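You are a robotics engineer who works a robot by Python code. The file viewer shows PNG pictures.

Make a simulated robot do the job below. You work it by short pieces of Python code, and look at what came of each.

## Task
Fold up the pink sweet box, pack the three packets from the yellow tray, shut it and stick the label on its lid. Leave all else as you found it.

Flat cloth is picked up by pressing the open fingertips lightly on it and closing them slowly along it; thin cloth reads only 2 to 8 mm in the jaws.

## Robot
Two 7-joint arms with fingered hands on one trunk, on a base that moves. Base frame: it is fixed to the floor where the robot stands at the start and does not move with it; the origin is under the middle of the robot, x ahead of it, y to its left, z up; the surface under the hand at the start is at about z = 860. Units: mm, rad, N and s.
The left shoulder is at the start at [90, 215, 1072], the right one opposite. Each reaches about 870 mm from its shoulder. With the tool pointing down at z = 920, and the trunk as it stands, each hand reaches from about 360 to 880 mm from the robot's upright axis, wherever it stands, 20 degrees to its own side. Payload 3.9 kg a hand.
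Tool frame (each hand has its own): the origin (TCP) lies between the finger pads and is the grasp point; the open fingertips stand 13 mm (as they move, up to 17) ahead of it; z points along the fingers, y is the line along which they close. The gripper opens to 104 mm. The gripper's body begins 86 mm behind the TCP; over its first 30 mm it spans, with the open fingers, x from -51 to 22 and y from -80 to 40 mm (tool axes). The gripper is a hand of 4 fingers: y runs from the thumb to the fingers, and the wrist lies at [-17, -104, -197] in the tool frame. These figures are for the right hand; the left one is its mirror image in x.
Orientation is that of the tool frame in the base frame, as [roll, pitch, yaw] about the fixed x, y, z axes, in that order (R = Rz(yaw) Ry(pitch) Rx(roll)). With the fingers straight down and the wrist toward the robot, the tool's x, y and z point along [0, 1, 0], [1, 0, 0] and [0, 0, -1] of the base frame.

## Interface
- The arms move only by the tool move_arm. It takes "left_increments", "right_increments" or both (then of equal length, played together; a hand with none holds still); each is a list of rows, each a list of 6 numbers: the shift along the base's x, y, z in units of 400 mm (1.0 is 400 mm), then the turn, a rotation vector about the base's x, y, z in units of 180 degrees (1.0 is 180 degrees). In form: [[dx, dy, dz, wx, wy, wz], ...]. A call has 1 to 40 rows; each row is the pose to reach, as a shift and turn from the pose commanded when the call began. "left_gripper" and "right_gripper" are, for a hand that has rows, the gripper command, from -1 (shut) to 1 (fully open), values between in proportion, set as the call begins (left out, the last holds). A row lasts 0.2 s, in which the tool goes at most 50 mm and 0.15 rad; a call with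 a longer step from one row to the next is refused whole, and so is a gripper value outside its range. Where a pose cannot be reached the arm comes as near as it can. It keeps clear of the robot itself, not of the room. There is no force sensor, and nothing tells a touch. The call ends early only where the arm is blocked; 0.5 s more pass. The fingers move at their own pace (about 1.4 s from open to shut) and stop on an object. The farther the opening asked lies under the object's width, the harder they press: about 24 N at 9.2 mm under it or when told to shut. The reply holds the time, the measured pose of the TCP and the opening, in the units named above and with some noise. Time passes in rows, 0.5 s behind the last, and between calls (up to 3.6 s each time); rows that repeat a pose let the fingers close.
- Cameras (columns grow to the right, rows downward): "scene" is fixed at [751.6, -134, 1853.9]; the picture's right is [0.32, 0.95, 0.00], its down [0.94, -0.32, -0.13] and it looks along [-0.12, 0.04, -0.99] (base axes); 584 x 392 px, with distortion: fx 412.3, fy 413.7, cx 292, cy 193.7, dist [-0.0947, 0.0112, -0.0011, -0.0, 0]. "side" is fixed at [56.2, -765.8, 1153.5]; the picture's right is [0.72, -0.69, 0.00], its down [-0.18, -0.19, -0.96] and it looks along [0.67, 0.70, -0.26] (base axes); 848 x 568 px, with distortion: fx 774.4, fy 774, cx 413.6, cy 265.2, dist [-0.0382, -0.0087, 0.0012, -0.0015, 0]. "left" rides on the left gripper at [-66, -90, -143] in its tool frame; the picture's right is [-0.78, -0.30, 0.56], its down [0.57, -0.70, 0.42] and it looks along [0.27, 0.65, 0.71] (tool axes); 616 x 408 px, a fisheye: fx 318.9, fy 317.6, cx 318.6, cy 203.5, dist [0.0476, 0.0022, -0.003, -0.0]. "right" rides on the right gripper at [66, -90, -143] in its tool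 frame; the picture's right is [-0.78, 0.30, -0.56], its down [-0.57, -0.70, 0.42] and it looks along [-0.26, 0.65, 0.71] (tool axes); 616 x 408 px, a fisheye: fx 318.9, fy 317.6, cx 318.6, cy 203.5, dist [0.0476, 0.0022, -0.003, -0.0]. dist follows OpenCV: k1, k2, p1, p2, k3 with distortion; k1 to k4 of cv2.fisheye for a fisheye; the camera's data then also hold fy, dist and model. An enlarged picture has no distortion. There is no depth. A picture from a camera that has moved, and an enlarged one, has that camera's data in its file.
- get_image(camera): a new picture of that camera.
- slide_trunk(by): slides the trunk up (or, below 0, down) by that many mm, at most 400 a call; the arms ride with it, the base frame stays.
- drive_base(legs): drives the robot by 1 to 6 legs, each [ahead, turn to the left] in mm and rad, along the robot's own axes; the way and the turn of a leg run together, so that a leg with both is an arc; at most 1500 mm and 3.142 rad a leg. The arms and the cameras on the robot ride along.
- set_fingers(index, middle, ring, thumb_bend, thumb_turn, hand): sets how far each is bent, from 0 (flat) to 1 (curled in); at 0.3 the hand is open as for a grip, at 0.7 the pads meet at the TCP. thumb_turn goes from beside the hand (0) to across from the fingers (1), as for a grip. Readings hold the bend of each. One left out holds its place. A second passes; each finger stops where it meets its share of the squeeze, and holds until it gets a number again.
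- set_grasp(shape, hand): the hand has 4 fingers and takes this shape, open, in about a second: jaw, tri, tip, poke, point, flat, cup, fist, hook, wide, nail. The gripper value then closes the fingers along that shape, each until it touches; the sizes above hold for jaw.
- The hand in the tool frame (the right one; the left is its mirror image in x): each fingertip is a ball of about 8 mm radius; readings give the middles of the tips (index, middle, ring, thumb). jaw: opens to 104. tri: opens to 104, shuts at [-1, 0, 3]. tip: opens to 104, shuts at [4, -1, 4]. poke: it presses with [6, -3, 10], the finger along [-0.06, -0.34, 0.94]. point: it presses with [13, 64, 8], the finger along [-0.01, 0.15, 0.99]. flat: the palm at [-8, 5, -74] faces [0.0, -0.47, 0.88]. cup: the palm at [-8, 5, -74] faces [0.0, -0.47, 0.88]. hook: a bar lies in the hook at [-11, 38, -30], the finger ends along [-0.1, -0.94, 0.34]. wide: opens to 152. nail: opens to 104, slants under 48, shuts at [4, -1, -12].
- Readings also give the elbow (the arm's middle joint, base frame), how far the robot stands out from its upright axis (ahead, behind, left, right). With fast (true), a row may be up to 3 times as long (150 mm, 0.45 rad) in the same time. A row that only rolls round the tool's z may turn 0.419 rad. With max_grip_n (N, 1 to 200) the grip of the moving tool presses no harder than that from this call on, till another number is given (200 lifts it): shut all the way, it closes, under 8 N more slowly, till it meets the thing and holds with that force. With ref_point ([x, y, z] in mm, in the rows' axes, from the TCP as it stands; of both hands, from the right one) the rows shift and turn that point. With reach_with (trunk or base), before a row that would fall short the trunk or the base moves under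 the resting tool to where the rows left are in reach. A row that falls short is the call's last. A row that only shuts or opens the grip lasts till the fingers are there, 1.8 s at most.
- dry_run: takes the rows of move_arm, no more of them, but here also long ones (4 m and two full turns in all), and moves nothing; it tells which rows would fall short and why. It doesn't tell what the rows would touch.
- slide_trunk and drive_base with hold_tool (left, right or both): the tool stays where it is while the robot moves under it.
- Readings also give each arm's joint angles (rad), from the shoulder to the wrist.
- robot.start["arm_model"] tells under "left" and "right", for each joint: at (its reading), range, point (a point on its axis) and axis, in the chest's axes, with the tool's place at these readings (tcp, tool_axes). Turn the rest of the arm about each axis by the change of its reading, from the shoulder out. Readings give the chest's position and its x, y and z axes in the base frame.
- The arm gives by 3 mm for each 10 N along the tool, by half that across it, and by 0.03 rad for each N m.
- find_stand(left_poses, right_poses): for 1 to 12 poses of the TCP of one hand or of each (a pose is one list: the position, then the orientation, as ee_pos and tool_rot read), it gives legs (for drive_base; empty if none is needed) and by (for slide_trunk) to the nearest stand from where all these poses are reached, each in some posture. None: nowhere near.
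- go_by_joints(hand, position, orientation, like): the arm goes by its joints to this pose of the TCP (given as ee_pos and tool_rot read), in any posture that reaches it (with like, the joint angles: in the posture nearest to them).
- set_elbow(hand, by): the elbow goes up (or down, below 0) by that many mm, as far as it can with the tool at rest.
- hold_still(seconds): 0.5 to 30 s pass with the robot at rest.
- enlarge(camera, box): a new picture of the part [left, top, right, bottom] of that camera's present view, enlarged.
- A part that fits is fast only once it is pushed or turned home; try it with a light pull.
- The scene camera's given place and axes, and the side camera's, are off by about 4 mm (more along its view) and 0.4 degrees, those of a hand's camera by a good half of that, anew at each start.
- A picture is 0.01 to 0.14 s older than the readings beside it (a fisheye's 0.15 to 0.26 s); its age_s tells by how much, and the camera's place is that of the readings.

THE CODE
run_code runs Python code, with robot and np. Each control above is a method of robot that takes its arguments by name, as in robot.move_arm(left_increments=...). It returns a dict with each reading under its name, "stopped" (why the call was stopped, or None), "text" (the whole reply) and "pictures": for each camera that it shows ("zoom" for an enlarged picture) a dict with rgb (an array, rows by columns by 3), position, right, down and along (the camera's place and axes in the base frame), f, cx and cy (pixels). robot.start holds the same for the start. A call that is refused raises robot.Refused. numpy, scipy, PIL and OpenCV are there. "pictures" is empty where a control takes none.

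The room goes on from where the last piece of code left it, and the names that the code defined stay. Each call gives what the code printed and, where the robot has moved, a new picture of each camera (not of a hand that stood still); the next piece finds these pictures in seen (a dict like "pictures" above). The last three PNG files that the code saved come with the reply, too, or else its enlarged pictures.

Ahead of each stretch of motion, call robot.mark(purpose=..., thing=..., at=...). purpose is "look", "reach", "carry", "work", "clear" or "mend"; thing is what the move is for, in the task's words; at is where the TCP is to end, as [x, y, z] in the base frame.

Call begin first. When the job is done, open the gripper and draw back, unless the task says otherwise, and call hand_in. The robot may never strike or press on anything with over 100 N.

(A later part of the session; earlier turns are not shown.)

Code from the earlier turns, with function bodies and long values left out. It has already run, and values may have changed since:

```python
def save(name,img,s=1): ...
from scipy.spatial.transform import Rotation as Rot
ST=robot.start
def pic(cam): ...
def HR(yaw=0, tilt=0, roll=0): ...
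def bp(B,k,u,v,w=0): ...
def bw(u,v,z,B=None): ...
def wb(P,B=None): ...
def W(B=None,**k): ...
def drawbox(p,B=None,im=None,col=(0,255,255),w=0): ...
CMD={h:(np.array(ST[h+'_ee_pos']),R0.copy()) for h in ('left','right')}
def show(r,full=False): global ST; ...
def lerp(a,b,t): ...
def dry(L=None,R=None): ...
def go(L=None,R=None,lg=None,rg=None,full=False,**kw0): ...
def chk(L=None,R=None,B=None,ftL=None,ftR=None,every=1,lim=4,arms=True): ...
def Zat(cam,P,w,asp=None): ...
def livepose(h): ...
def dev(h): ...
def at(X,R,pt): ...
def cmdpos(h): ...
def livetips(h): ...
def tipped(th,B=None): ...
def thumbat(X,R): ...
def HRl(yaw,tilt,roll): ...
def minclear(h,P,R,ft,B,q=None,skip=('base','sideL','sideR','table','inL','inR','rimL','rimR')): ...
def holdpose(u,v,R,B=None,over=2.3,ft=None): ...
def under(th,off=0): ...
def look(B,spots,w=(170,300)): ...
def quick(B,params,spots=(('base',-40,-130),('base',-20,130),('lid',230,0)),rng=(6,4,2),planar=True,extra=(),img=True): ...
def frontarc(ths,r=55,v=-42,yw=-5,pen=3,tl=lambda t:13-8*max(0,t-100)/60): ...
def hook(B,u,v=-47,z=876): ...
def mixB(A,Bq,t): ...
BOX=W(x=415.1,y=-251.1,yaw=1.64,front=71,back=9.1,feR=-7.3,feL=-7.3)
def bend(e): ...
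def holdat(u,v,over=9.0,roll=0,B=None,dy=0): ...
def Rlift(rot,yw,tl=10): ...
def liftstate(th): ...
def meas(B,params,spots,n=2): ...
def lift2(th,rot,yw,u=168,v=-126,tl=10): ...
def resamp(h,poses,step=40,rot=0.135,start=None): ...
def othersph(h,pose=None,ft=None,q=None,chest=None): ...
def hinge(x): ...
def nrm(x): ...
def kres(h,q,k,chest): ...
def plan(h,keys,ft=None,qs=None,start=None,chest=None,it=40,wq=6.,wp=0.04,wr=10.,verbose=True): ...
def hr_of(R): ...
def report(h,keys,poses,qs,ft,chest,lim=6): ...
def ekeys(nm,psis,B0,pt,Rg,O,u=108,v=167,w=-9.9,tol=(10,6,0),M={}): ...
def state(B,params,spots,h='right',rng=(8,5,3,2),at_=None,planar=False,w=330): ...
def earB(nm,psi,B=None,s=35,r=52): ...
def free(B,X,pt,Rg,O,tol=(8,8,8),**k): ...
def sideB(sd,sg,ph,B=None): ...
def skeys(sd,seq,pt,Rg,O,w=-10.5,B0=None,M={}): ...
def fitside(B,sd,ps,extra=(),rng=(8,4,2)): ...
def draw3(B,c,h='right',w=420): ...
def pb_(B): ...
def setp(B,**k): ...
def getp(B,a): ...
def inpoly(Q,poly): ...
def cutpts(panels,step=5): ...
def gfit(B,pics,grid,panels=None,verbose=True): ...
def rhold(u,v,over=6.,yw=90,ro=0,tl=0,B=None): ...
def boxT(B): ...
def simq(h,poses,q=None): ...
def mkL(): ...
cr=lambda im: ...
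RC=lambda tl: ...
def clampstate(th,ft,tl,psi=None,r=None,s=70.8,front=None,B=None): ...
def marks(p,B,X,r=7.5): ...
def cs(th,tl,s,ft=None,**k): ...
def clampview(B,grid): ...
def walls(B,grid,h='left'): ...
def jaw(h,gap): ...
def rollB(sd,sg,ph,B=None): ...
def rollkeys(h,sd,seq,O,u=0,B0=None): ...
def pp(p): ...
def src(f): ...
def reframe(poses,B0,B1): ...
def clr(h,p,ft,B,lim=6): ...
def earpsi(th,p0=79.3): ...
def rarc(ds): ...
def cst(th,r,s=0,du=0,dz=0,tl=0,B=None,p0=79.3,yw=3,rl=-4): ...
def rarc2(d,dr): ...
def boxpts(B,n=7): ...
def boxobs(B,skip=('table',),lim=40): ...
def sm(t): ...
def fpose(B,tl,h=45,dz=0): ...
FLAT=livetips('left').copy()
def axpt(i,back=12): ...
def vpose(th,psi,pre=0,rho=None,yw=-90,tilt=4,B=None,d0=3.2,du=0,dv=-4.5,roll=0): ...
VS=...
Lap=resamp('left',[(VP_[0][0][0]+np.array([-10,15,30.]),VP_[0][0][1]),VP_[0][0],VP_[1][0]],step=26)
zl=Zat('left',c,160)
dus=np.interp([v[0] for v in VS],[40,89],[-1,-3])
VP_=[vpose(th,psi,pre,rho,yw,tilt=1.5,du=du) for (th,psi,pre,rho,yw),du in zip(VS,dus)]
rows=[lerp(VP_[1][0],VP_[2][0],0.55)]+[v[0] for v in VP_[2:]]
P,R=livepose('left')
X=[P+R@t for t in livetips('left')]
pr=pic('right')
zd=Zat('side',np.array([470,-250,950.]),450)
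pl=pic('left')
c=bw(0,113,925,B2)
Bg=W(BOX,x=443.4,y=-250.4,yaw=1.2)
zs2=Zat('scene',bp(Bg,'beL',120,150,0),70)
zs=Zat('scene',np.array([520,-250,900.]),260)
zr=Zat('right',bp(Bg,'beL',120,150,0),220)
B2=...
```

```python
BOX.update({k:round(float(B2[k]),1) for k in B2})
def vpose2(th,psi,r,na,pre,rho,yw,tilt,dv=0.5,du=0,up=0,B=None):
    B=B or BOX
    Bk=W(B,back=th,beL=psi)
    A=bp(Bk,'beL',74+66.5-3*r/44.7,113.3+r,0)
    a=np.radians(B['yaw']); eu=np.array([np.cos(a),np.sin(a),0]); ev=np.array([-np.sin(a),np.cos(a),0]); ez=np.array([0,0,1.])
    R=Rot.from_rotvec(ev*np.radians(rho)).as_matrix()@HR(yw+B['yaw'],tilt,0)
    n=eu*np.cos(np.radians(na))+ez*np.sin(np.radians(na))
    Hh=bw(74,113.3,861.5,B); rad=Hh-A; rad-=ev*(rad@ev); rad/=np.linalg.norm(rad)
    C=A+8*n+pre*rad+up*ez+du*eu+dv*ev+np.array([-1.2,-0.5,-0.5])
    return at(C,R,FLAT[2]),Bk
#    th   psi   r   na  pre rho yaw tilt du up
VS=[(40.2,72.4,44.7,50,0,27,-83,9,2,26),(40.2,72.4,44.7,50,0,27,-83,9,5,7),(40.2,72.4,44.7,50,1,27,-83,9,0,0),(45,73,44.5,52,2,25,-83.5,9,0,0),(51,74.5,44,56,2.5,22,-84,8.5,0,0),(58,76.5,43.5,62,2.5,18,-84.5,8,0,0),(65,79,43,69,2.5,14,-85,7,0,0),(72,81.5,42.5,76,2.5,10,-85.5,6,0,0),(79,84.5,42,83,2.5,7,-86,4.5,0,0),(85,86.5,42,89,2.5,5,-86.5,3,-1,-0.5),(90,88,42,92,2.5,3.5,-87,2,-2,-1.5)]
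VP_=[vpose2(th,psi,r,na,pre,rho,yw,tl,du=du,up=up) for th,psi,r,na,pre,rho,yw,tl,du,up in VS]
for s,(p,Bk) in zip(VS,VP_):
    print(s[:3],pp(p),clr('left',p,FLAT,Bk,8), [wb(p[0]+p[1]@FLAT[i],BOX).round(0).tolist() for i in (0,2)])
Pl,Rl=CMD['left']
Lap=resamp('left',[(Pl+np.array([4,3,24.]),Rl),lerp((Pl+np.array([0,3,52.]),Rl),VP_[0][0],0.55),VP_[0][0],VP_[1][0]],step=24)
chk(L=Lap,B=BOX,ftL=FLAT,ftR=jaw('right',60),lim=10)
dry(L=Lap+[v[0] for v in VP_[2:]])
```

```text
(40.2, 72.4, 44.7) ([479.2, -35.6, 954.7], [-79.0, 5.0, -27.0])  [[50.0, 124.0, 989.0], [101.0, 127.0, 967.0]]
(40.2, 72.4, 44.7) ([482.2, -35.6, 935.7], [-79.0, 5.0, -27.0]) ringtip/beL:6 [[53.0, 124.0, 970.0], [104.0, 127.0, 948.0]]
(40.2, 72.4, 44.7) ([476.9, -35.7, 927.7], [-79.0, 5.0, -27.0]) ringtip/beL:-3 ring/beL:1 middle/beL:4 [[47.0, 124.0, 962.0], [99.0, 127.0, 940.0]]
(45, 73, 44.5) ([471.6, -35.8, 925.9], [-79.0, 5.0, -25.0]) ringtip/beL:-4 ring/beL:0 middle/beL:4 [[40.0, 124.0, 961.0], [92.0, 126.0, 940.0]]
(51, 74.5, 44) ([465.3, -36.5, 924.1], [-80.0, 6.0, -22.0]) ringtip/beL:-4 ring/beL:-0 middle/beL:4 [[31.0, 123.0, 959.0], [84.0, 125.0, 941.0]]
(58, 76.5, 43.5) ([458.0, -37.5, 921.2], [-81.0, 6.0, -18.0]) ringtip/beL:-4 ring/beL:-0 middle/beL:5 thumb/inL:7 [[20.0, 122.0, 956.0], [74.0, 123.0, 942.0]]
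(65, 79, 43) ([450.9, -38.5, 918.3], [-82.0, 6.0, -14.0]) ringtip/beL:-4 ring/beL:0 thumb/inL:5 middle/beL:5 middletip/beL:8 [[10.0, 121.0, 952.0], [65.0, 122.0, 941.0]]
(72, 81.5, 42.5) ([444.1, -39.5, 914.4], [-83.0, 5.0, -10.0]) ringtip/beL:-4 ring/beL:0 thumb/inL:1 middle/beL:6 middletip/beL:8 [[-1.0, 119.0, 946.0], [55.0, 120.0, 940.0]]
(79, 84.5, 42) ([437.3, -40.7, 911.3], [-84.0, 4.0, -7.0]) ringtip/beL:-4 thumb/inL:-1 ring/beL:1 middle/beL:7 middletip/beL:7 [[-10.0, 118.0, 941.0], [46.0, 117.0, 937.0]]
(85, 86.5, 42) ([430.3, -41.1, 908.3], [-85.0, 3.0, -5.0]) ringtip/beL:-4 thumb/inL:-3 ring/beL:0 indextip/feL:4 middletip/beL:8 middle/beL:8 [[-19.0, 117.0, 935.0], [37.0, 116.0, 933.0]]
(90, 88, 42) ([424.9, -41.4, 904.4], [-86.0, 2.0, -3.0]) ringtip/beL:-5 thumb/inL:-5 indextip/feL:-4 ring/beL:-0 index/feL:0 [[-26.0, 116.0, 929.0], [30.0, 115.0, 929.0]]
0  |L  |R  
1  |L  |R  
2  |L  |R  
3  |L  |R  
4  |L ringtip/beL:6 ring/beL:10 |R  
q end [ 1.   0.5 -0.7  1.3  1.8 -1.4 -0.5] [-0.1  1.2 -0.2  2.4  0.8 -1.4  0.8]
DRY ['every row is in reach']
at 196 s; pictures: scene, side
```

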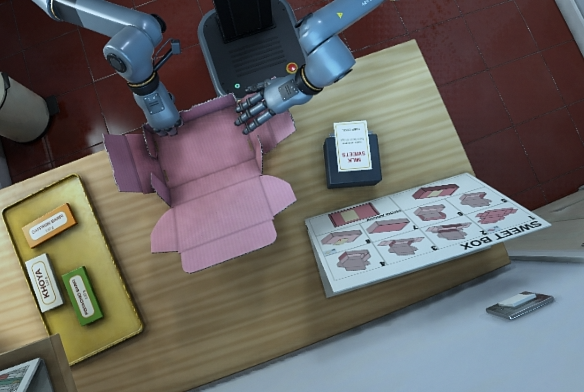

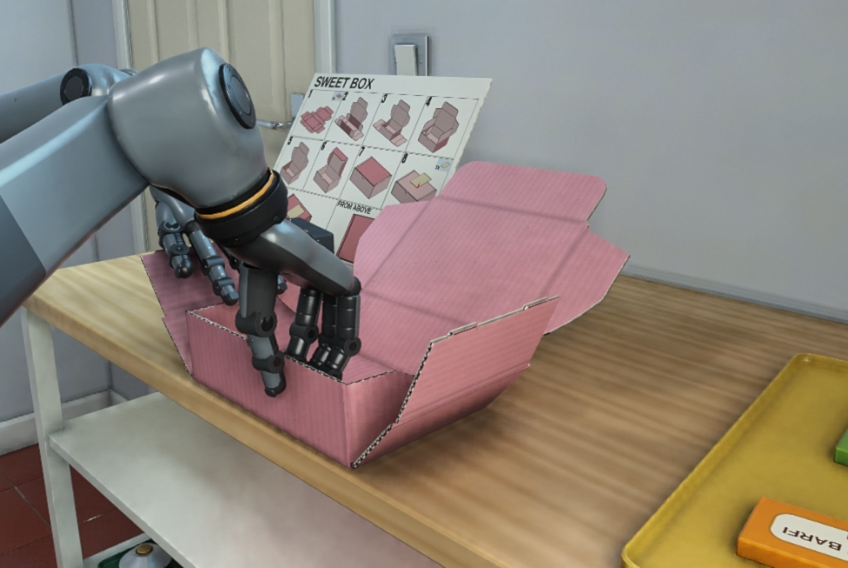

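```python
robot.mark(purpose='mend', thing='left back ear of the sweet box', at=np.round(VP_[1][0][0]).tolist())
r=go(L=Lap)
P,R=livepose('left'); X=[P+R@t for t in livetips('left')]
print([wb(x,BOX).round(1).tolist() for x in X])
c=bp(BOX,'beL',137,158,0)
zs=Zat('scene',c,70); zr=Zat('right',c,150)
save('a.png',marks(zs,BOX,X),1.5); save('b.png',marks(zr,BOX,X))
```

```text
t 197.4 stopped None chest [-86.2, -0.1, 1178.0]
  left [480.7 -36.3 935.2] dev [-1.5 -0.7 -0.5] [-0.1  0.  -0.2] gap 0.3 q [ 1.   0.5 -0.7  1.3  1.8 -1.4 -0.5]
  right [ 369.2 -288.   908.9] dev [-0.6  0.9  1.9] [-0.1 -0.2 -0. ] gap 0.0 q [-0.1  1.2 -0.2  2.4  0.8 -1.4  0.8]
  TXT ["left joints allow a turn about the tool's z of: [0.524, -2.967]"]
[[50.5, 123.8, 969.3], [76.3, 114.3, 956.3], [101.5, 126.8, 947.2], [33.2, 161.2, 1000.2]]
at 197 s; pictures: scene, left, side, a.png, b.png
```

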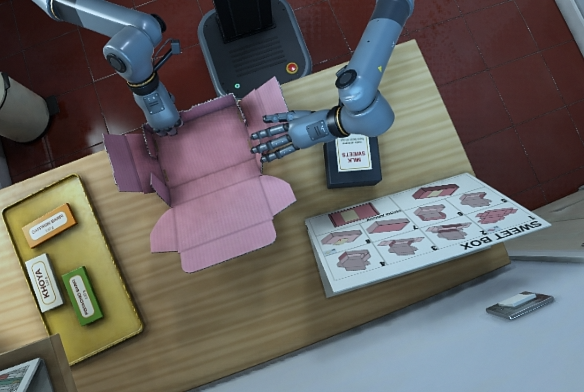

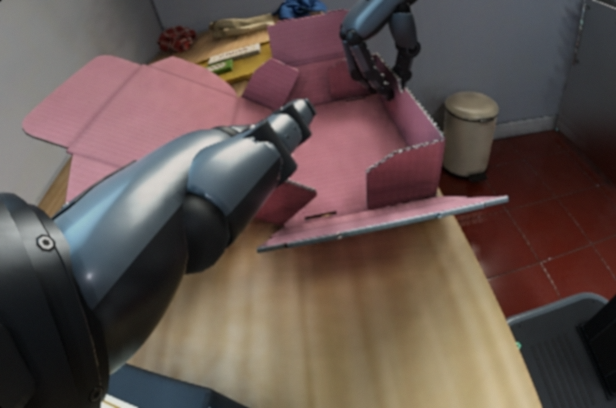

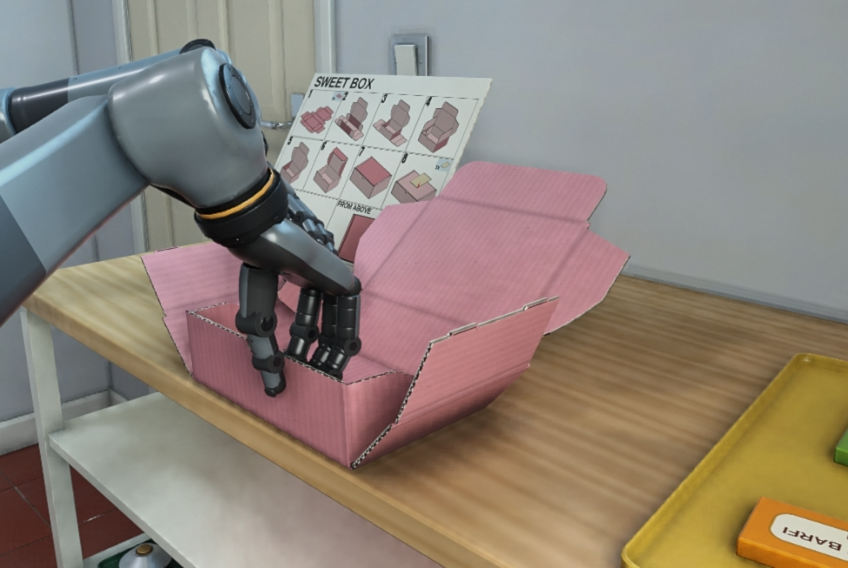

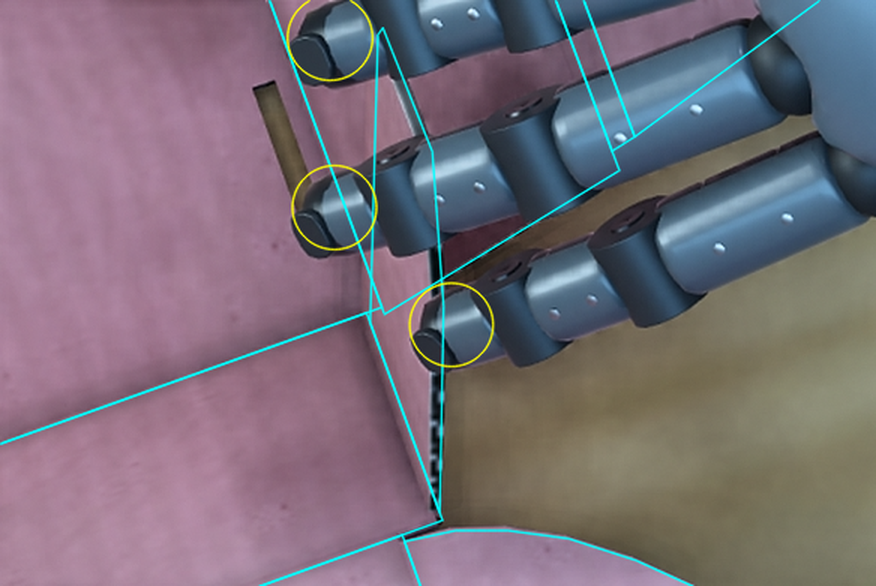

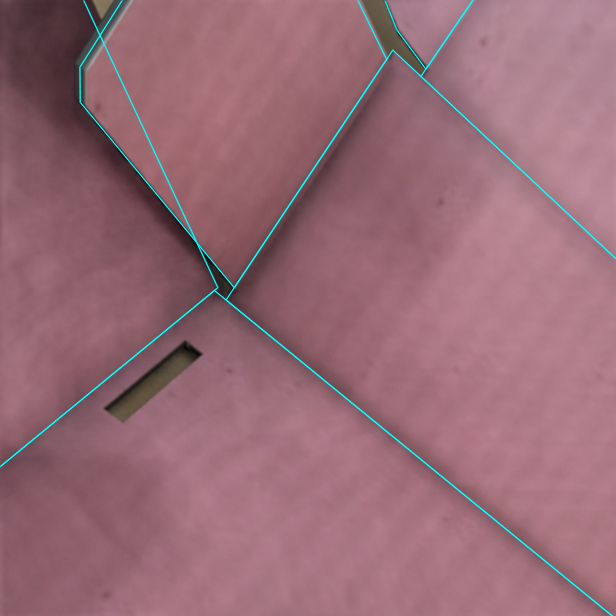

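```python
VP_=[vpose2(th,psi,r,na,pre,rho,yw,tl,du=du,up=up,dv=-0.8) for th,psi,r,na,pre,rho,yw,tl,du,up in VS]
robot.mark(purpose='work', thing='back wall of the sweet box', at=np.round(VP_[-1][0][0]).tolist())
r=go(L=[v[0] for v in VP_[2:7]])
P,R=livepose('left'); X=[P+R@t for t in livetips('left')]
print(livetips('left')-FLAT)
Bg=W(BOX,back=64,beL=79)
c=bp(Bg,'beL',137,158,0)
zs=Zat('scene',np.array([500,-230,930.]),230); pr=pic('right'); zd=Zat('side',np.array([500,-250,970.]),480); zs2=Zat('scene',c,70)
B2=gfit(Bg,[zs,zd,zs2],[{'back':(26,2)},{'x':(4,1),'y':(3,1),'yaw':(2,1)},{'beL':(10,1)}])
print([wb(x,B2).round(1).tolist() for x in X], wb(bp(B2,'beL',137.5,158,0),B2))
save('a.png',marks(zs2,B2,X),1.4); save('b.png',drawbox(zd,B2)); save('c.png',marks(Zat('right',c,200),B2,X))
```

```text
t 198.8 stopped None chest [-86.6, 0.4, 1178.5]
  left [450.6 -40.1 920. ] dev [-0.3 -0.3  1.7] [-0.3 -0.  -0.1] gap 0.3 q [ 0.9  0.6 -0.8  1.6  1.6 -1.2 -0.4]
  right [ 369.  -287.8  908.9] dev [-0.8  1.1  1.9] [-0.1 -0.2 -0. ] gap 0.0 q [-0.1  1.2 -0.2  2.4  0.8 -1.4  0.8]
  TXT ["left joints allow a turn about the tool's z of: [1.396, -3.665]"]
[[-0.2  0.5 -0.3]
 [-0.8 -0.4  0.4]
 [-0.5  1.4 -1.3]
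 [-0.6  0.2  0.2]]
gfit {'back': 57.6, 'x': 444.5, 'y': -250.5, 'yaw': 1.0, 'beL': 80.4} 797
[[8.6, 119.9, 954.5], [35.4, 110.4, 946.6], [63.6, 119.9, 945.5], [-13.8, 157.4, 981.3]] [ 70.8 120.8 938.7]
at 199 s; pictures: scene, left, side, a.png, b.png, c.png
```

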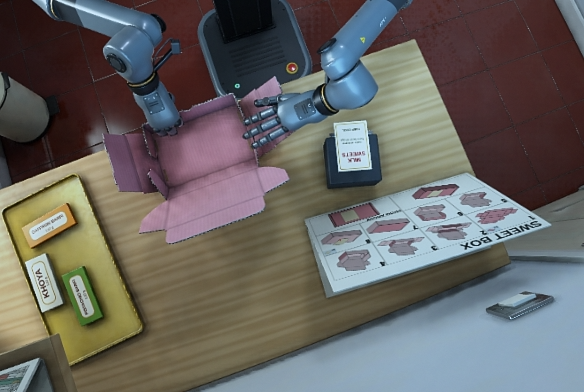

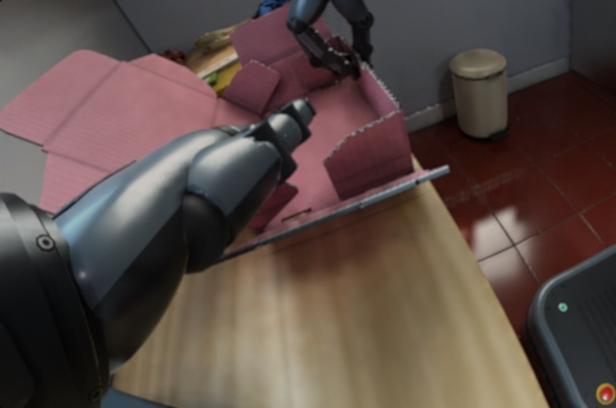

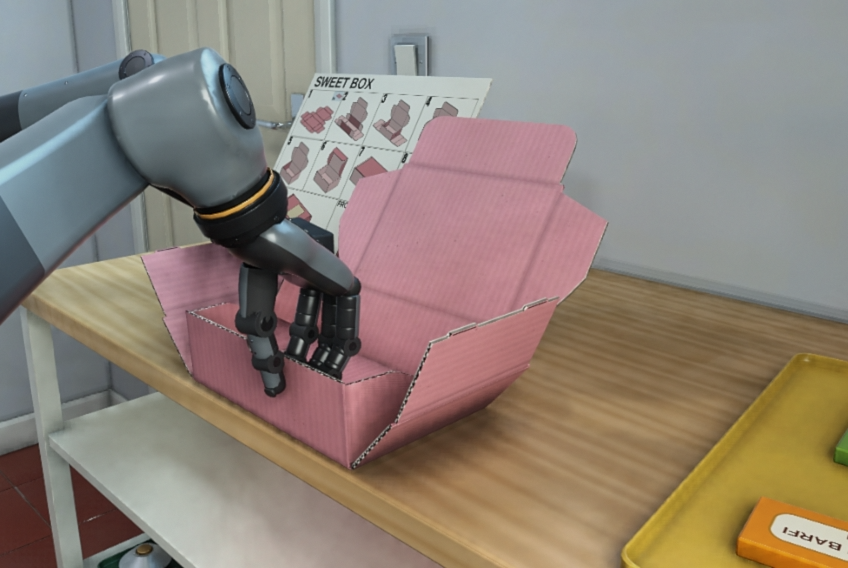

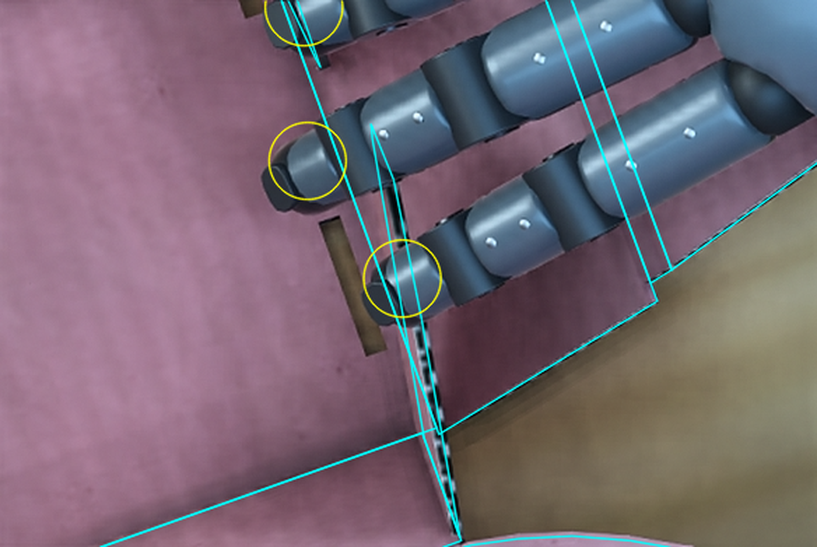

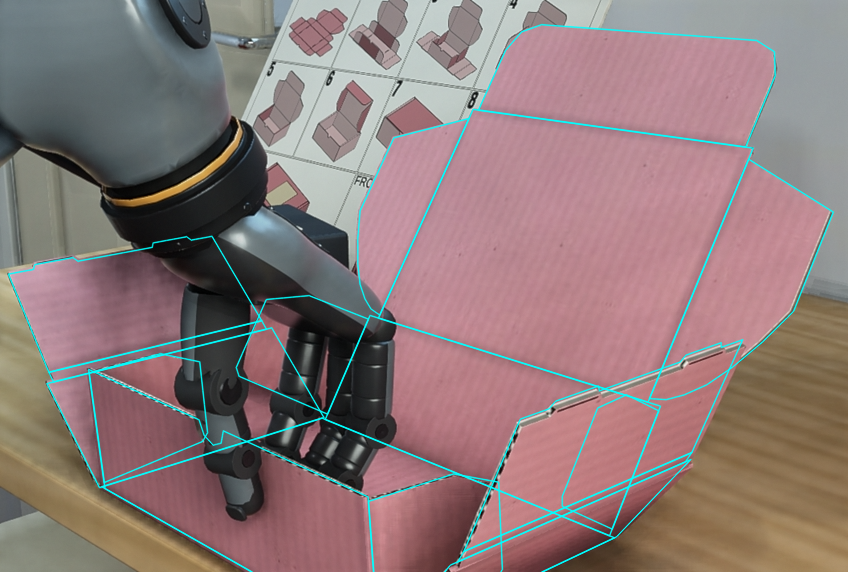

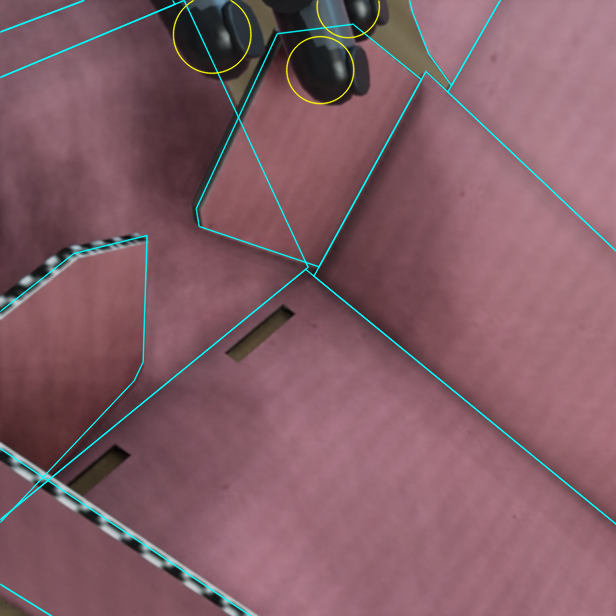

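```python
BOX.update({k:round(float(B2[k]),1) for k in ['x','y','yaw','back','beL']})
Pl,Rl=CMD['left']; print('cmd ring',wb(Pl+Rl@FLAT[2],BOX))
def vp3(al,rho_r,v,rho,yw,tilt,dz=0,du=0):
    a=np.radians(BOX['yaw']); ev=np.array([-np.sin(a),np.cos(a),0])
    R=Rot.from_rotvec(ev*np.radians(rho)).as_matrix()@HR(yw+BOX['yaw'],tilt,0)
    C=bw(74-rho_r*np.sin(np.radians(al))+du,v,861.5+rho_r*np.cos(np.radians(al))+dz,BOX)
    return at(C,R,FLAT[2])
V3=[(8.5,79,121,14,-85,7),(14,78.5,120.2,13.5,-85,6.5),(20,78.3,119.2,13,-85.3,5.5),(26,78.2,118.2,13,-85.6,4.5),(32,78.1,117.3,13,-86,3.5),(37,78,116.6,12.5,-86.5,2.5)]
L3=[vp3(*v) for v in V3]
for p in L3: print(pp(p),[wb(p[0]+p[1]@FLAT[i],BOX).round(1).tolist() for i in (0,1,2)])
r=go(L=L3)
P,R=livepose('left'); X=[P+R@t for t in livetips('left')]
print(livetips('left')-FLAT)
Bg=W(BOX,back=86,beL=87,beR=85)
c=bw(0,113,925,BOX)
zs=Zat('scene',np.array([470,-230,930.]),230); pr=pic('right'); zd=Zat('side',np.array([470,-250,990.]),480); zs2=Zat('scene',c,80); zr=Zat('right',c,220)
B2=gfit(Bg,[zs,zd,zs2,zr],[{'back':(14,2)},{'x':(4,1),'y':(3,1),'yaw':(2,1)},{'beL':(10,1)},{'feL':(8,1)},{'front':(6,1)},{'lid':(3,1)}])
print([wb(x,B2).round(1).tolist() for x in X], wb(bp(B2,'beL',137.5,158,0),B2), wb(bp(B2,'feL',-137,158,0),B2))
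save('a.png',marks(zs2,B2,X),1.4); save('b.png',drawbox(zd,B2)); save('c.png',marks(zr,B2,X),1.3)
```

```text
cmd ring [ 64.7 120.6 941.5]
([448.8, -39.4, 916.4], [-82.0, 6.0, -14.0]) [[7.3, 120.3, 949.7], [35.0, 110.0, 942.3], [62.3, 121.0, 939.6]]
([441.8, -40.0, 914.8], [-83.0, 5.0, -14.0]) [[-0.1, 119.5, 947.3], [27.6, 109.3, 940.1], [55.0, 120.2, 937.7]]
([435.0, -40.3, 913.2], [-83.0, 4.0, -13.0]) [[-8.0, 118.9, 944.3], [19.7, 108.5, 937.1], [47.2, 119.2, 935.1]]
([428.3, -40.6, 911.4], [-84.0, 3.0, -13.0]) [[-15.5, 118.2, 941.1], [12.1, 107.7, 933.7], [39.7, 118.2, 931.8]]
([422.2, -40.7, 908.9], [-84.0, 3.0, -13.0]) [[-22.6, 117.8, 937.1], [4.9, 107.1, 929.5], [32.6, 117.3, 927.7]]
([417.9, -40.6, 906.0], [-85.0, 2.0, -12.0]) [[-28.2, 117.6, 932.8], [-0.8, 106.7, 925.2], [27.1, 116.6, 923.8]]
t 200.5 stopped None chest [-86.5, 0.4, 1178.5]
  left [416.4 -40.9 906.7] dev [-1.5 -0.3  0.7] [-0.1  0.1  0. ] gap 0.3 q [ 0.9  0.6 -0.8  1.7  1.6 -1.2 -0.4]
  right [ 368.9 -287.8  908.9] dev [-0.9  1.1  1.9] [-0.1 -0.2 -0. ] gap 0.0 q [-0.1  1.2 -0.2  2.4  0.8 -1.4  0.8]
  TXT ["left joints allow a turn about the tool's z of: [2.443, -3.665]"]
[[ 0.6  0.7 -0.4]
 [-0.8  0.1  0.4]
 [-0.9 -2.6  2. ]
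 [ 0.2 -0.7  0.3]]
gfit {'back': 100.0, 'x': 443.6, 'y': -250.2, 'yaw': 1.1, 'beL': 89.9, 'feL': 84.5, 'front': 87.3, 'lid': -0.0} 515
[[-27.5, 116.5, 934.9], [-1.7, 106.0, 926.8], [25.5, 118.4, 923.7], [-48.6, 154.1, 963.8]] [ 19.  113.4 916.3] [-32.5 117.6 926.5]
at 200 s; pictures: scene, left, side, a.png, b.png, c.png
```

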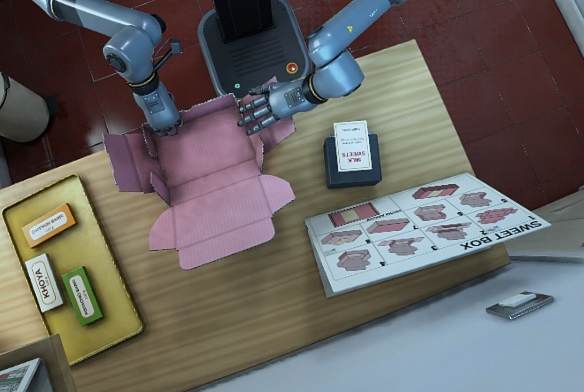

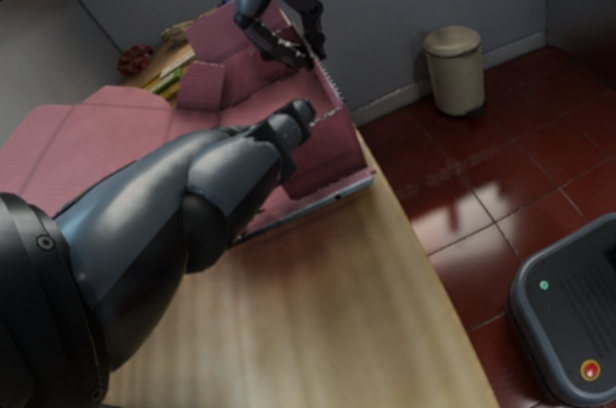

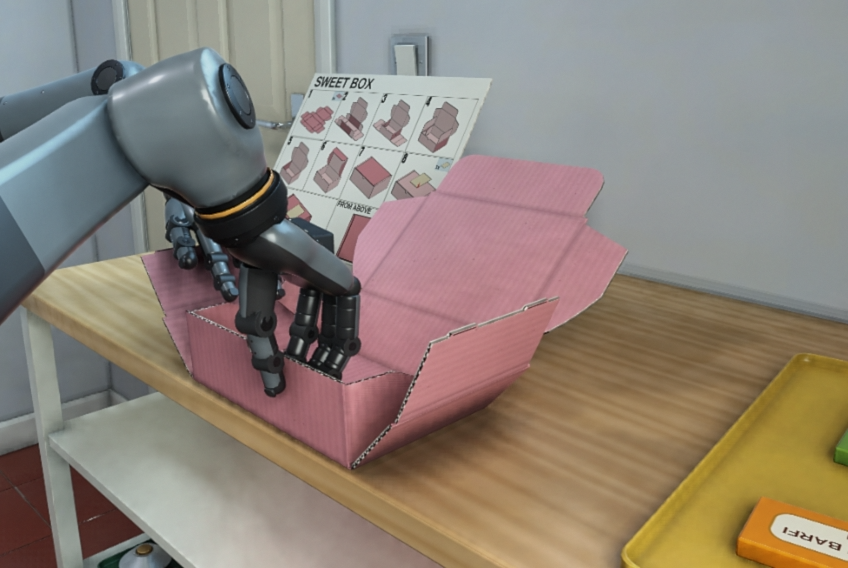

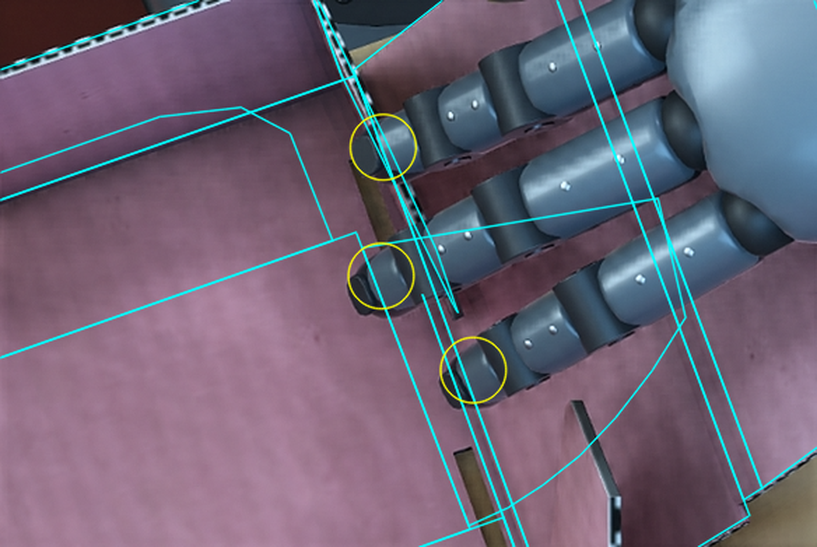

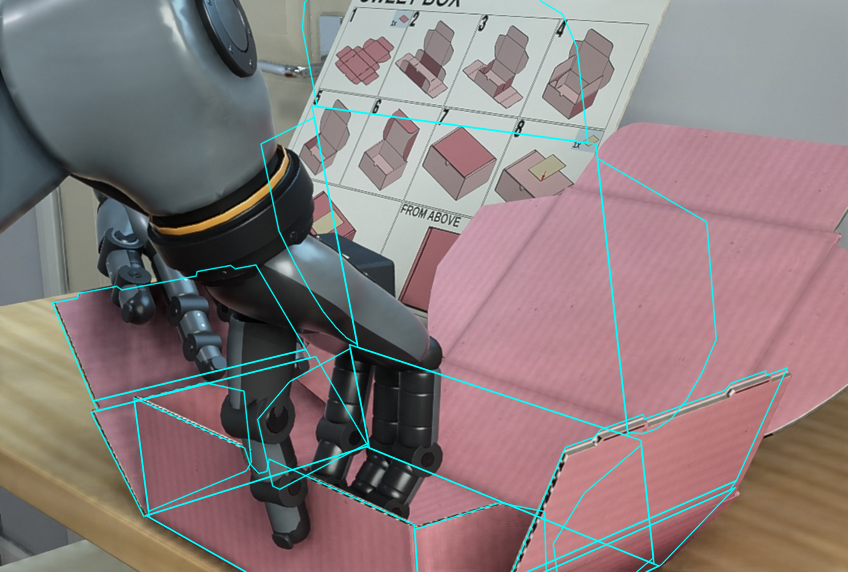

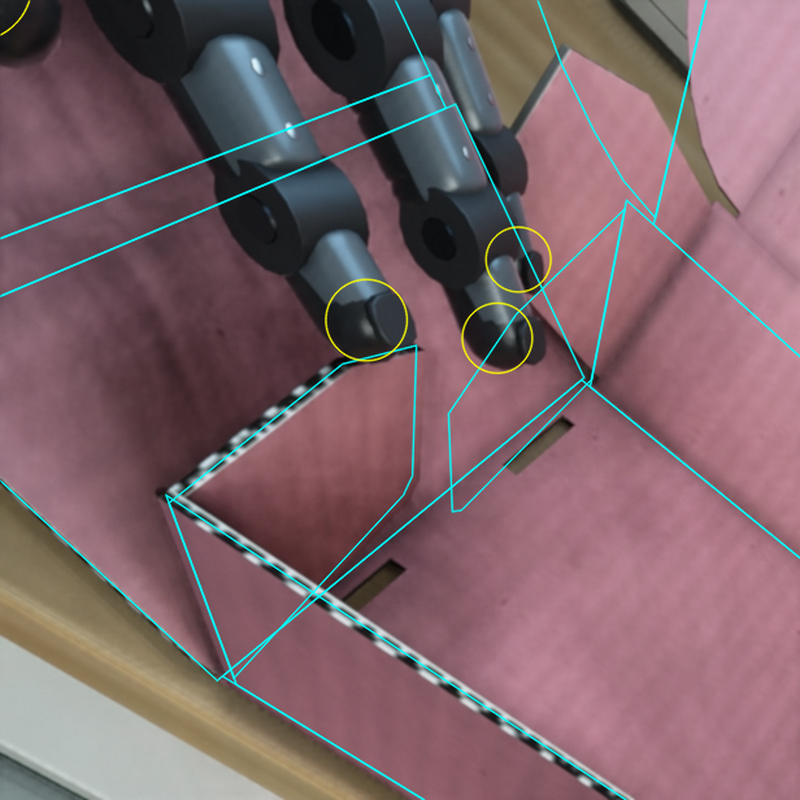

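```python
Bg=W(BOX,back=41,beL=76,beR=76,x=444,y=-250.2,yaw=1.1,lid=-1)
zs=Zat('scene',np.array([520,-250,900.]),260); zs2=Zat('scene',bp(Bg,'beL',120,150,0),70); zd=Zat('side',np.array([500,-250,950.]),480)
B2=gfit(Bg,[zs,zd,zs2],[{'back':(5,1),'lid':(2,1)},{'x':(3,1),'y':(2,1),'yaw':(1,.5)},{'beL':(8,1)},{'feL':(4,1)},{'front':(4,1)}])
save('a.png',drawbox(zs2,B2),1.3)
BOX.update({k:round(float(B2[k]),1) for k in B2})
FLAT=livetips('left').copy(); print(FLAT)
def vp4(th,psi,r,dl,rho,yw,tilt,du=0,up=0,dv=0):
    Bk=W(BOX,back=th,beL=psi)
    C=bp(Bk,'beL',74+66.5-3*r/44.7+8,113.3+r,0)
    a=np.radians(BOX['yaw']); eu=np.array([np.cos(a),np.sin(a),0]); ev=np.array([-np.sin(a),np.cos(a),0]); ez=np.array([0,0,1.])
    R=Rot.from_rotvec(ev*np.radians(rho)).as_matrix()@HR(yw+BOX['yaw'],tilt,0)
    C=C+(up-dl)*ez+(du-1.0)*eu+(dv-1.0+0.45*max(0,dl-2))*ev
    return at(C,R,FLAT[2]),Bk
t0,p0=BOX['back'],BOX['beL']
V4=[(t0,p0,36,0,36,-81,9,0,32),(t0,p0,36,0,36,-81,9,4,6),(t0,p0,36,1.5,36,-81,9,0,0),(47,p0+1,36,3.5,32,-82,9,0,0),(53,p0+2.5,36,5.5,28,-83,8.5,0,0),(60,p0+4.5,36,7.5,23,-84,8,0,0),(67,82,36,9,18,-84.5,7,0,0),(74,84.5,36,10,13,-85,6,0,0),(81,87,36,11,9,-85.5,4.5,0,0),(86,88.5,36,12,6.5,-86,3.5,0,0),(91,90,36,12.5,4,-86.5,2.5,0,0)]
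VP_=[vp4(*v) for v in V4]
for s,(p,Bk) in zip(V4,VP_):
    print(s[:4],pp(p),clr('left',p,FLAT,Bk,6), [wb(p[0]+p[1]@FLAT[i],BOX).round(1).tolist() for i in (0,2)])
Pl,Rl=CMD['left']
Lap=resamp('left',[(Pl+np.array([2,3,26.]),Rl),lerp((Pl+np.array([0,3,60.]),Rl),VP_[0][0],0.55),VP_[0][0],VP_[1][0]],step=24)
chk(L=Lap,B=BOX,ftL=FLAT,ftR=jaw('right',60),lim=10)
dry(L=Lap+[v[0] for v in VP_[2:]])
```

```text
gfit {'back': 41.7, 'lid': -0.5, 'x': 444.3, 'y': -250.3, 'yaw': 0.9, 'beL': 68.5, 'feL': 87.6, 'front': 87.0} 769
[[-16.   93.6 -21.4]
 [ 10.3 105.5 -18.6]
 [ 38.2  94.8 -22. ]
 [-40.8  55.7 -46.7]]
(41.7, 68.5, 36, 0) ([482.1, -41.1, 967.3], [-77.0, 2.0, -36.0])  [[60.6, 118.1, 997.3], [104.5, 125.5, 966.5]]
(41.7, 68.5, 36, 0) ([486.1, -41.0, 941.3], [-77.0, 2.0, -36.0]) ringtip/beL:5 [[64.6, 118.1, 971.3], [108.5, 125.5, 940.5]]
(41.7, 68.5, 36, 1.5) ([482.1, -41.1, 933.8], [-77.0, 2.0, -36.0]) ringtip/beL:-3 ring/beL:1 [[60.6, 118.1, 963.8], [104.5, 125.5, 933.0]]
(47, 69.5, 36, 3.5) ([476.4, -40.2, 929.4], [-78.0, 3.0, -32.0]) ringtip/beL:-4 ring/beL:-0 [[51.4, 119.2, 961.5], [97.5, 125.6, 933.7]]
(53, 71.0, 36, 5.5) ([470.1, -39.1, 925.4], [-79.0, 4.0, -28.0]) ringtip/beL:-6 ring/beL:-1 middle/beL:5 [[41.2, 120.1, 958.6], [89.2, 125.6, 934.1]]
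(60, 73.0, 36, 7.5) ([462.8, -38.3, 920.0], [-80.0, 5.0, -23.0]) ringtip/beL:-7 ring/beL:-1 middle/beL:3 thumb/inL:4 [[29.2, 120.8, 954.0], [79.2, 125.3, 933.6]]
(67, 82, 36, 9) ([454.5, -42.3, 915.4], [-82.0, 5.0, -18.0]) ringtip/beL:-7 ring/beL:-2 middle/beL:1 thumb/inL:3 middletip/beL:6 [[16.7, 116.4, 948.7], [68.3, 120.5, 932.8]]
(74, 84.5, 36, 10) ([447.4, -42.6, 910.0], [-83.0, 5.0, -13.0]) ringtip/beL:-6 ring/beL:-2 thumb/inL:-1 middle/beL:0 middletip/beL:4 [[5.5, 115.8, 942.0], [58.4, 119.4, 930.7]]
(81, 87, 36, 11) ([440.4, -42.6, 905.4], [-84.0, 4.0, -9.0]) ringtip/beL:-6 thumb/inL:-4 ring/beL:-2 middle/beL:-0 middletip/beL:3 [[-4.8, 115.2, 935.0], [48.8, 118.2, 927.3]]
(86, 88.5, 36, 12) ([435.7, -42.3, 901.4], [-85.0, 3.0, -6.0]) thumb/inL:-7 ringtip/beL:-6 ring/beL:-1 middle/beL:-0 indextip/feL:2 middletip/beL:2 index/feL:6 [[-11.8, 115.2, 929.3], [42.1, 117.7, 923.9]]
(91, 90, 36, 12.5) ([431.2, -42.2, 897.4], [-85.0, 2.0, -4.0]) thumb/inL:-9 indextip/feL:-6 ringtip/beL:-5 index/feL:-2 ring/beL:-1 middle/beL:0 middletip/beL:1 [[-18.3, 115.0, 923.5], [35.7, 117.0, 920.4]]
0  |L  |R  
1  |L  |R  
2  |L  |R  
3  |L  |R  
4  |L  |R  
5  |L ringtip/beL:5 ring/beL:8 |R  
q end [ 1.1  0.4 -0.7  1.1  1.8 -1.5 -0.4] [-0.1  1.2 -0.2  2.4  0.8 -1.4  0.8]
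DRY ['every row is in reach']
at 200 s; pictures: scene, side, a.png
```

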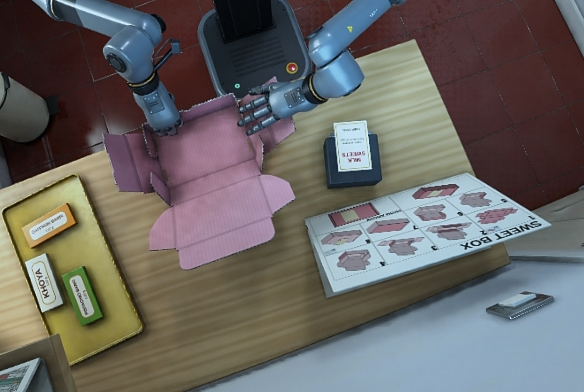

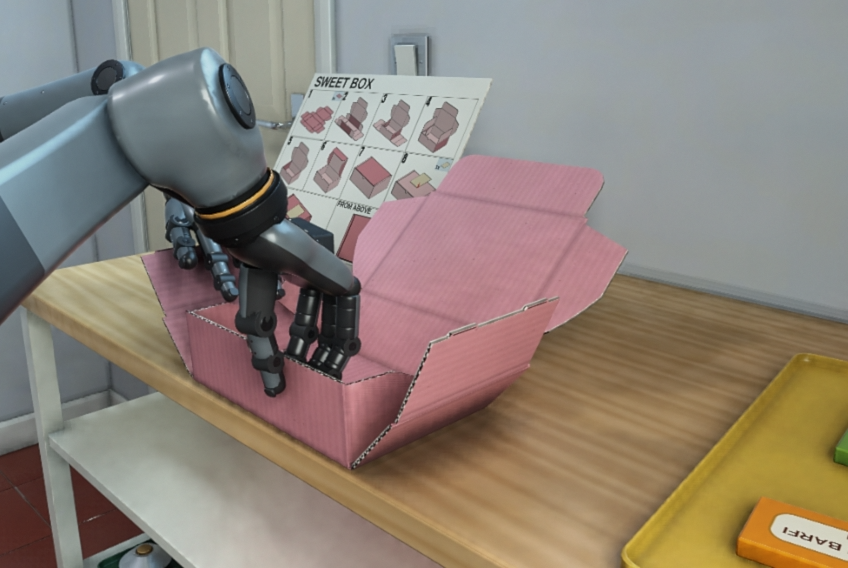

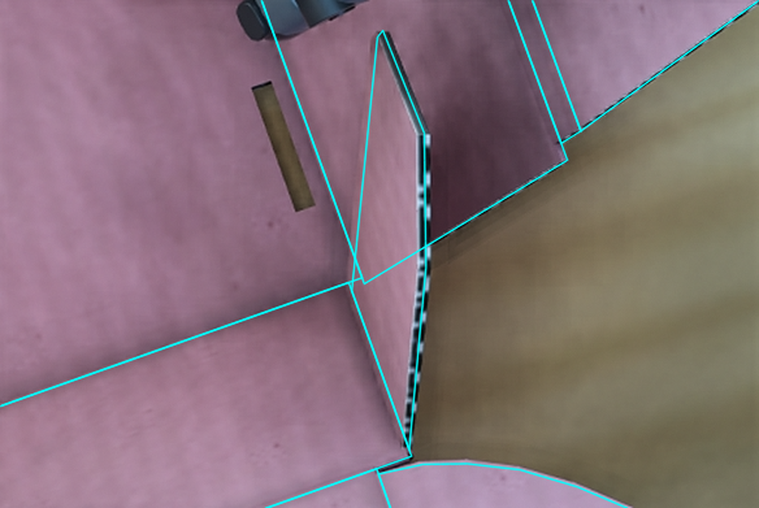

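```python
FY=FLAT.copy(); FY[1]=[11,79.5,-1.3]
def vp5(th,v,r,dl,rho,yw=-87,tilt=3,du=0,up=0,psi=88,ft=None):
    ft=FY if ft is None else ft
    Bk=W(BOX,back=th,beL=psi)
    C=wb(bp(Bk,'beL',74+66.5-3*r/44.7+8,113.3+r,0),BOX)
    a=np.radians(BOX['yaw']); ev=np.array([-np.sin(a),np.cos(a),0])
    R=Rot.from_rotvec(ev*np.radians(rho)).as_matrix()@HR(yw+BOX['yaw'],tilt,0)
    return at(bw(C[0]+du-1.0,v,C[2]+up-dl,BOX),R,ft[2]),Bk
hv,Bk=vp5(t0,139,36,0,20,up=48,psi=p0)
Pl,Rl=CMD['left']
L1=resamp('left',[(Pl+np.array([2,4,26.]),Rl),(Pl+np.array([14,12,58.]),Rl)],step=24)
print([pp(p) for p in L1],pp(hv))
robot.mark(purpose='mend', thing='left back ear of the sweet box', at=np.round(hv[0]).tolist())
r=go(L=L1)
r=robot.set_fingers(index=0,middle=.18,ring=0,thumb_bend=.7,thumb_turn=0,hand='left'); show(r)
print(livetips('left'),ST['left_bend'])
for up,v in ((48,139),(30,139),(12,139),(10,128),(8,118),(6,111)):
    psi={139:p0,128:76,118:84,111:89}[v]
    p,Bk=vp5(t0,v,36,0,20,up=up,psi=psi); print(up,v,pp(p),clr('left',p,FY,Bk,9),[wb(p[0]+p[1]@FY[i],BOX).round(1).tolist() for i in (0,1,2)])
```

```text
[([419.5, -37.5, 926.2], [-85.0, 2.0, -12.0]), ([424.9, -33.3, 945.3], [-85.0, 2.0, -12.0]), ([431.9, -28.6, 964.0], [-85.0, 2.0, -12.0])] ([495.5, -19.1, 971.8], [-85.0, 2.0, -20.0])
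t 202.3 stopped None chest [-86.5, 0.3, 1178.5]
  left [432.5 -29.4 964.4] dev [ 0.6 -0.8  0.4] [-0.1  0.1  0. ] gap 0.3 q [ 1.   0.7 -0.8  1.7  1.6 -1.3 -0.3]
  right [ 368.9 -287.8  908.9] dev [-0.9  1.1  1.9] [-0.1 -0.2 -0. ] gap 0.0 q [-0.1  1.2 -0.2  2.4  0.8 -1.4  0.8]
  TXT ["left joints allow a turn about the tool's z of: [1.571, -3.665]"]
t 203.6 stopped None chest [-86.5, 0.3, 1178.5]
  left [432.5 -29.5 964.4] dev [ 0.6 -0.9  0.4] [-0.1  0.1  0. ] gap 79.2 q [ 1.   0.7 -0.8  1.7  1.6 -1.3 -0.3]
  right [ 368.9 -287.8  908.9] dev [-0.9  1.1  1.9] [-0.1 -0.2 -0. ] gap 0.0 q [-0.1  1.2 -0.2  2.4  0.8 -1.4  0.8]
[[-17.6  97.7 -27. ]
 [ 10.2  80.6  -0.9]
 [ 38.6  97.  -24.1]
 [-77.1  31.1 -53.8]] [0.0, 0.17, 0.0, 0.84, 0.0]
48 139 ([495.5, -19.1, 971.8], [-85.0, 2.0, -20.0])  [[53.4, 137.4, 1000.3], [70.9, 151.8, 971.8], [104.5, 139.0, 982.5]]
30 139 ([495.5, -19.1, 953.8], [-85.0, 2.0, -20.0]) middletip/beL:8 [[53.4, 137.4, 982.3], [70.9, 151.8, 953.8], [104.5, 139.0, 964.5]]
12 139 ([495.5, -19.1, 935.8], [-85.0, 2.0, -20.0]) middletip/beL:6 middle/beL:8 [[53.4, 137.4, 964.3], [70.9, 151.8, 935.8], [104.5, 139.0, 946.5]]
10 128 ([494.7, -30.1, 934.9], [-85.0, 2.0, -20.0]) middletip/beL:4 ringtip/beL:6 middle/beL:6 [[52.4, 126.4, 963.4], [70.0, 140.8, 934.9], [103.6, 128.0, 945.5]]
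8 118 ([494.3, -40.1, 933.6], [-85.0, 2.0, -20.0]) middletip/beL:2 ringtip/beL:4 middle/beL:5 ring/beL:8 [[51.8, 116.4, 962.0], [69.4, 130.8, 933.5], [103.0, 118.0, 944.2]]
6 111 ([494.3, -47.1, 931.7], [-85.0, 2.0, -20.0]) middletip/beL:1 ringtip/beL:3 middle/beL:4 ring/beL:6 [[51.7, 109.4, 960.2], [69.3, 123.8, 931.7], [102.9, 111.0, 942.3]]
at 204 s; pictures: scene, left, side
```

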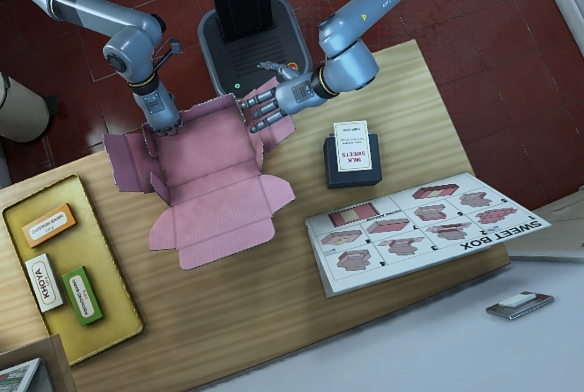

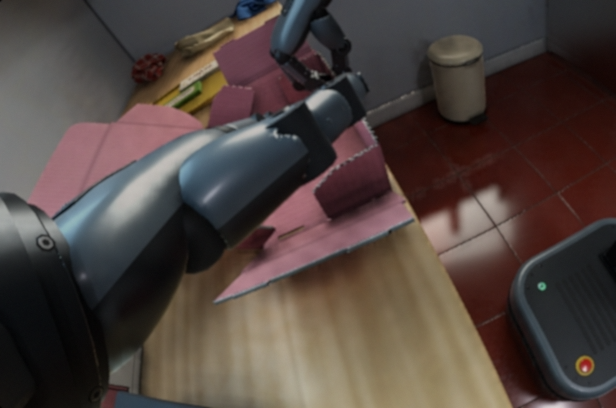

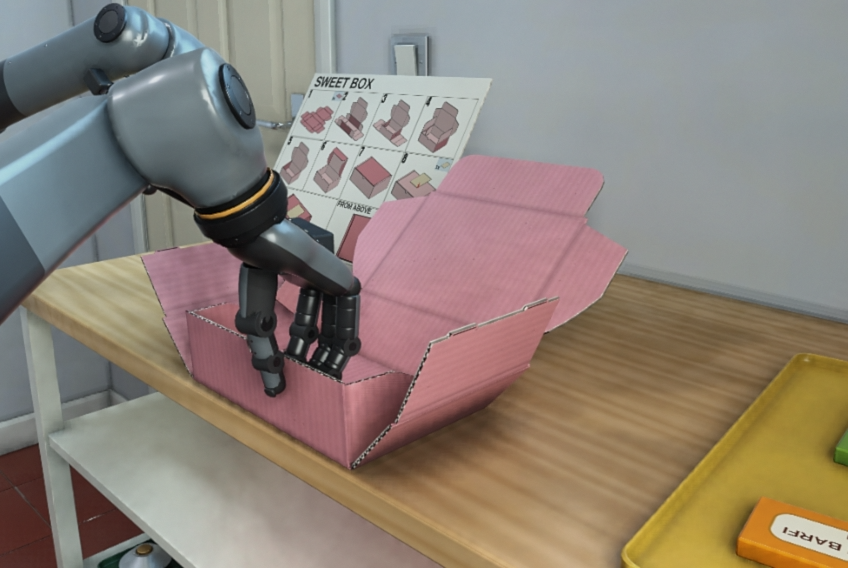

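```python
FY=livetips('left').copy()
ks=[(48,140,p0),(28,140,p0),(13,138,p0),(10,127,76),(8,118,83),(6,112,88)]
PP=[vp5(t0,v,36,0,20,up=up,psi=psi) for up,v,psi in ks]
for k,(p,Bk) in zip(ks,PP): print(k,pp(p),clr('left',p,FY,Bk,9),[wb(p[0]+p[1]@FY[i],BOX).round(1).tolist() for i in (0,1,2)])
Lap=resamp('left',[PP[0][0]],step=25)+[p for p,_ in PP[1:]]
chk(L=Lap[:4],B=BOX,ftL=FY,ftR=jaw('right',60),lim=10)
r=go(L=Lap)
P,R=livepose('left'); X=[P+R@t for t in livetips('left')]
print(livetips('left'))
Bg=W(BOX,beL=88); c=bp(Bg,'beL',137,158,0)
zs2=Zat('scene',c,70); zr=Zat('right',bp(Bg,'beL',110,150,0),170); zs=Zat('scene',np.array([520,-250,900.]),260)
B2=gfit(Bg,[zs,zs2,zr],[{'beL':(12,1)},{'back':(3,1)},{'x':(2,1),'y':(2,1)}])
print([wb(x,B2).round(1).tolist() for x in X], wb(bp(B2,'beL',138,149.3,0),B2))
save('a.png',marks(zs2,B2,X),1.5); save('b.png',marks(zr,B2,X))
```

```text
(48, 140, 68.5) ([494.3, -16.1, 970.0], [-85.0, 2.0, -20.0])  [[52.8, 136.5, 1004.4], [68.9, 153.6, 969.8], [104.5, 140.0, 982.5]]
(28, 140, 68.5) ([494.3, -16.1, 950.0], [-85.0, 2.0, -20.0]) middletip/beL:7 [[52.8, 136.5, 984.4], [68.9, 153.6, 949.8], [104.5, 140.0, 962.5]]
(13, 138, 68.5) ([494.3, -18.1, 935.0], [-85.0, 2.0, -20.0]) middletip/beL:5 middle/beL:8 [[52.8, 134.5, 969.4], [68.9, 151.6, 934.8], [104.5, 138.0, 947.5]]
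(10, 127, 76) ([493.5, -29.1, 933.0], [-85.0, 2.0, -20.0]) middletip/beL:4 ringtip/beL:6 middle/beL:6 [[51.9, 123.5, 967.5], [68.0, 140.6, 932.9], [103.6, 127.0, 945.5]]
(8, 118, 83) ([493.1, -38.1, 931.6], [-85.0, 2.0, -20.0]) middletip/beL:2 ringtip/beL:4 middle/beL:5 ring/beL:7 [[51.4, 114.5, 966.1], [67.4, 131.6, 931.5], [103.1, 118.0, 944.1]]
(6, 112, 88) ([493.1, -44.1, 929.8], [-85.0, 2.0, -20.0]) middletip/beL:1 ringtip/beL:3 middle/beL:5 ring/beL:5 [[51.2, 108.5, 964.3], [67.3, 125.6, 929.7], [102.9, 112.0, 942.3]]
0  |L  |R  
1  |L  |R  
2  |L  |R  
3  |L middletip/beL:7 |R  
q end [ 1.1  0.5 -0.8  1.2  1.7 -1.5 -0.6] [-0.1  1.2 -0.2  2.4  0.8 -1.4  0.8]
t 205.7 stopped None chest [-86.5, 0.3, 1178.2]
  left [493.9 -44.3 930.4] dev [ 0.8 -0.2  0.6] [ 0.3 -0.1 -0.3] gap 97.3 q [ 1.1  0.4 -0.8  1.2  1.7 -1.4 -0.6]
  right [ 368.9 -287.8  908.9] dev [-0.9  1.1  1.9] [-0.1 -0.2 -0. ] gap 0.0 q [-0.1  1.2 -0.2  2.4  0.8 -1.4  0.8]
  TXT ["left joints allow a turn about the tool's z of: [0.524, -2.967]"]
[[-17.3  97.7 -26.8]
 [ 10.5  80.   -1.4]
 [ 38.3  97.2 -23.7]
 [-88.   17.5 -59.2]]
gfit {'beL': 84.4, 'back': 41.8, 'x': 444.4, 'y': -250.6} 488
[[51.1, 108.9, 963.9], [67.4, 126.7, 929.9], [102.1, 112.0, 941.9], [-9.5, 186.9, 1016.0]] [ 97.8 116.8 930.9]
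at 206 s; pictures: scene, left, side, a.png, b.png
```

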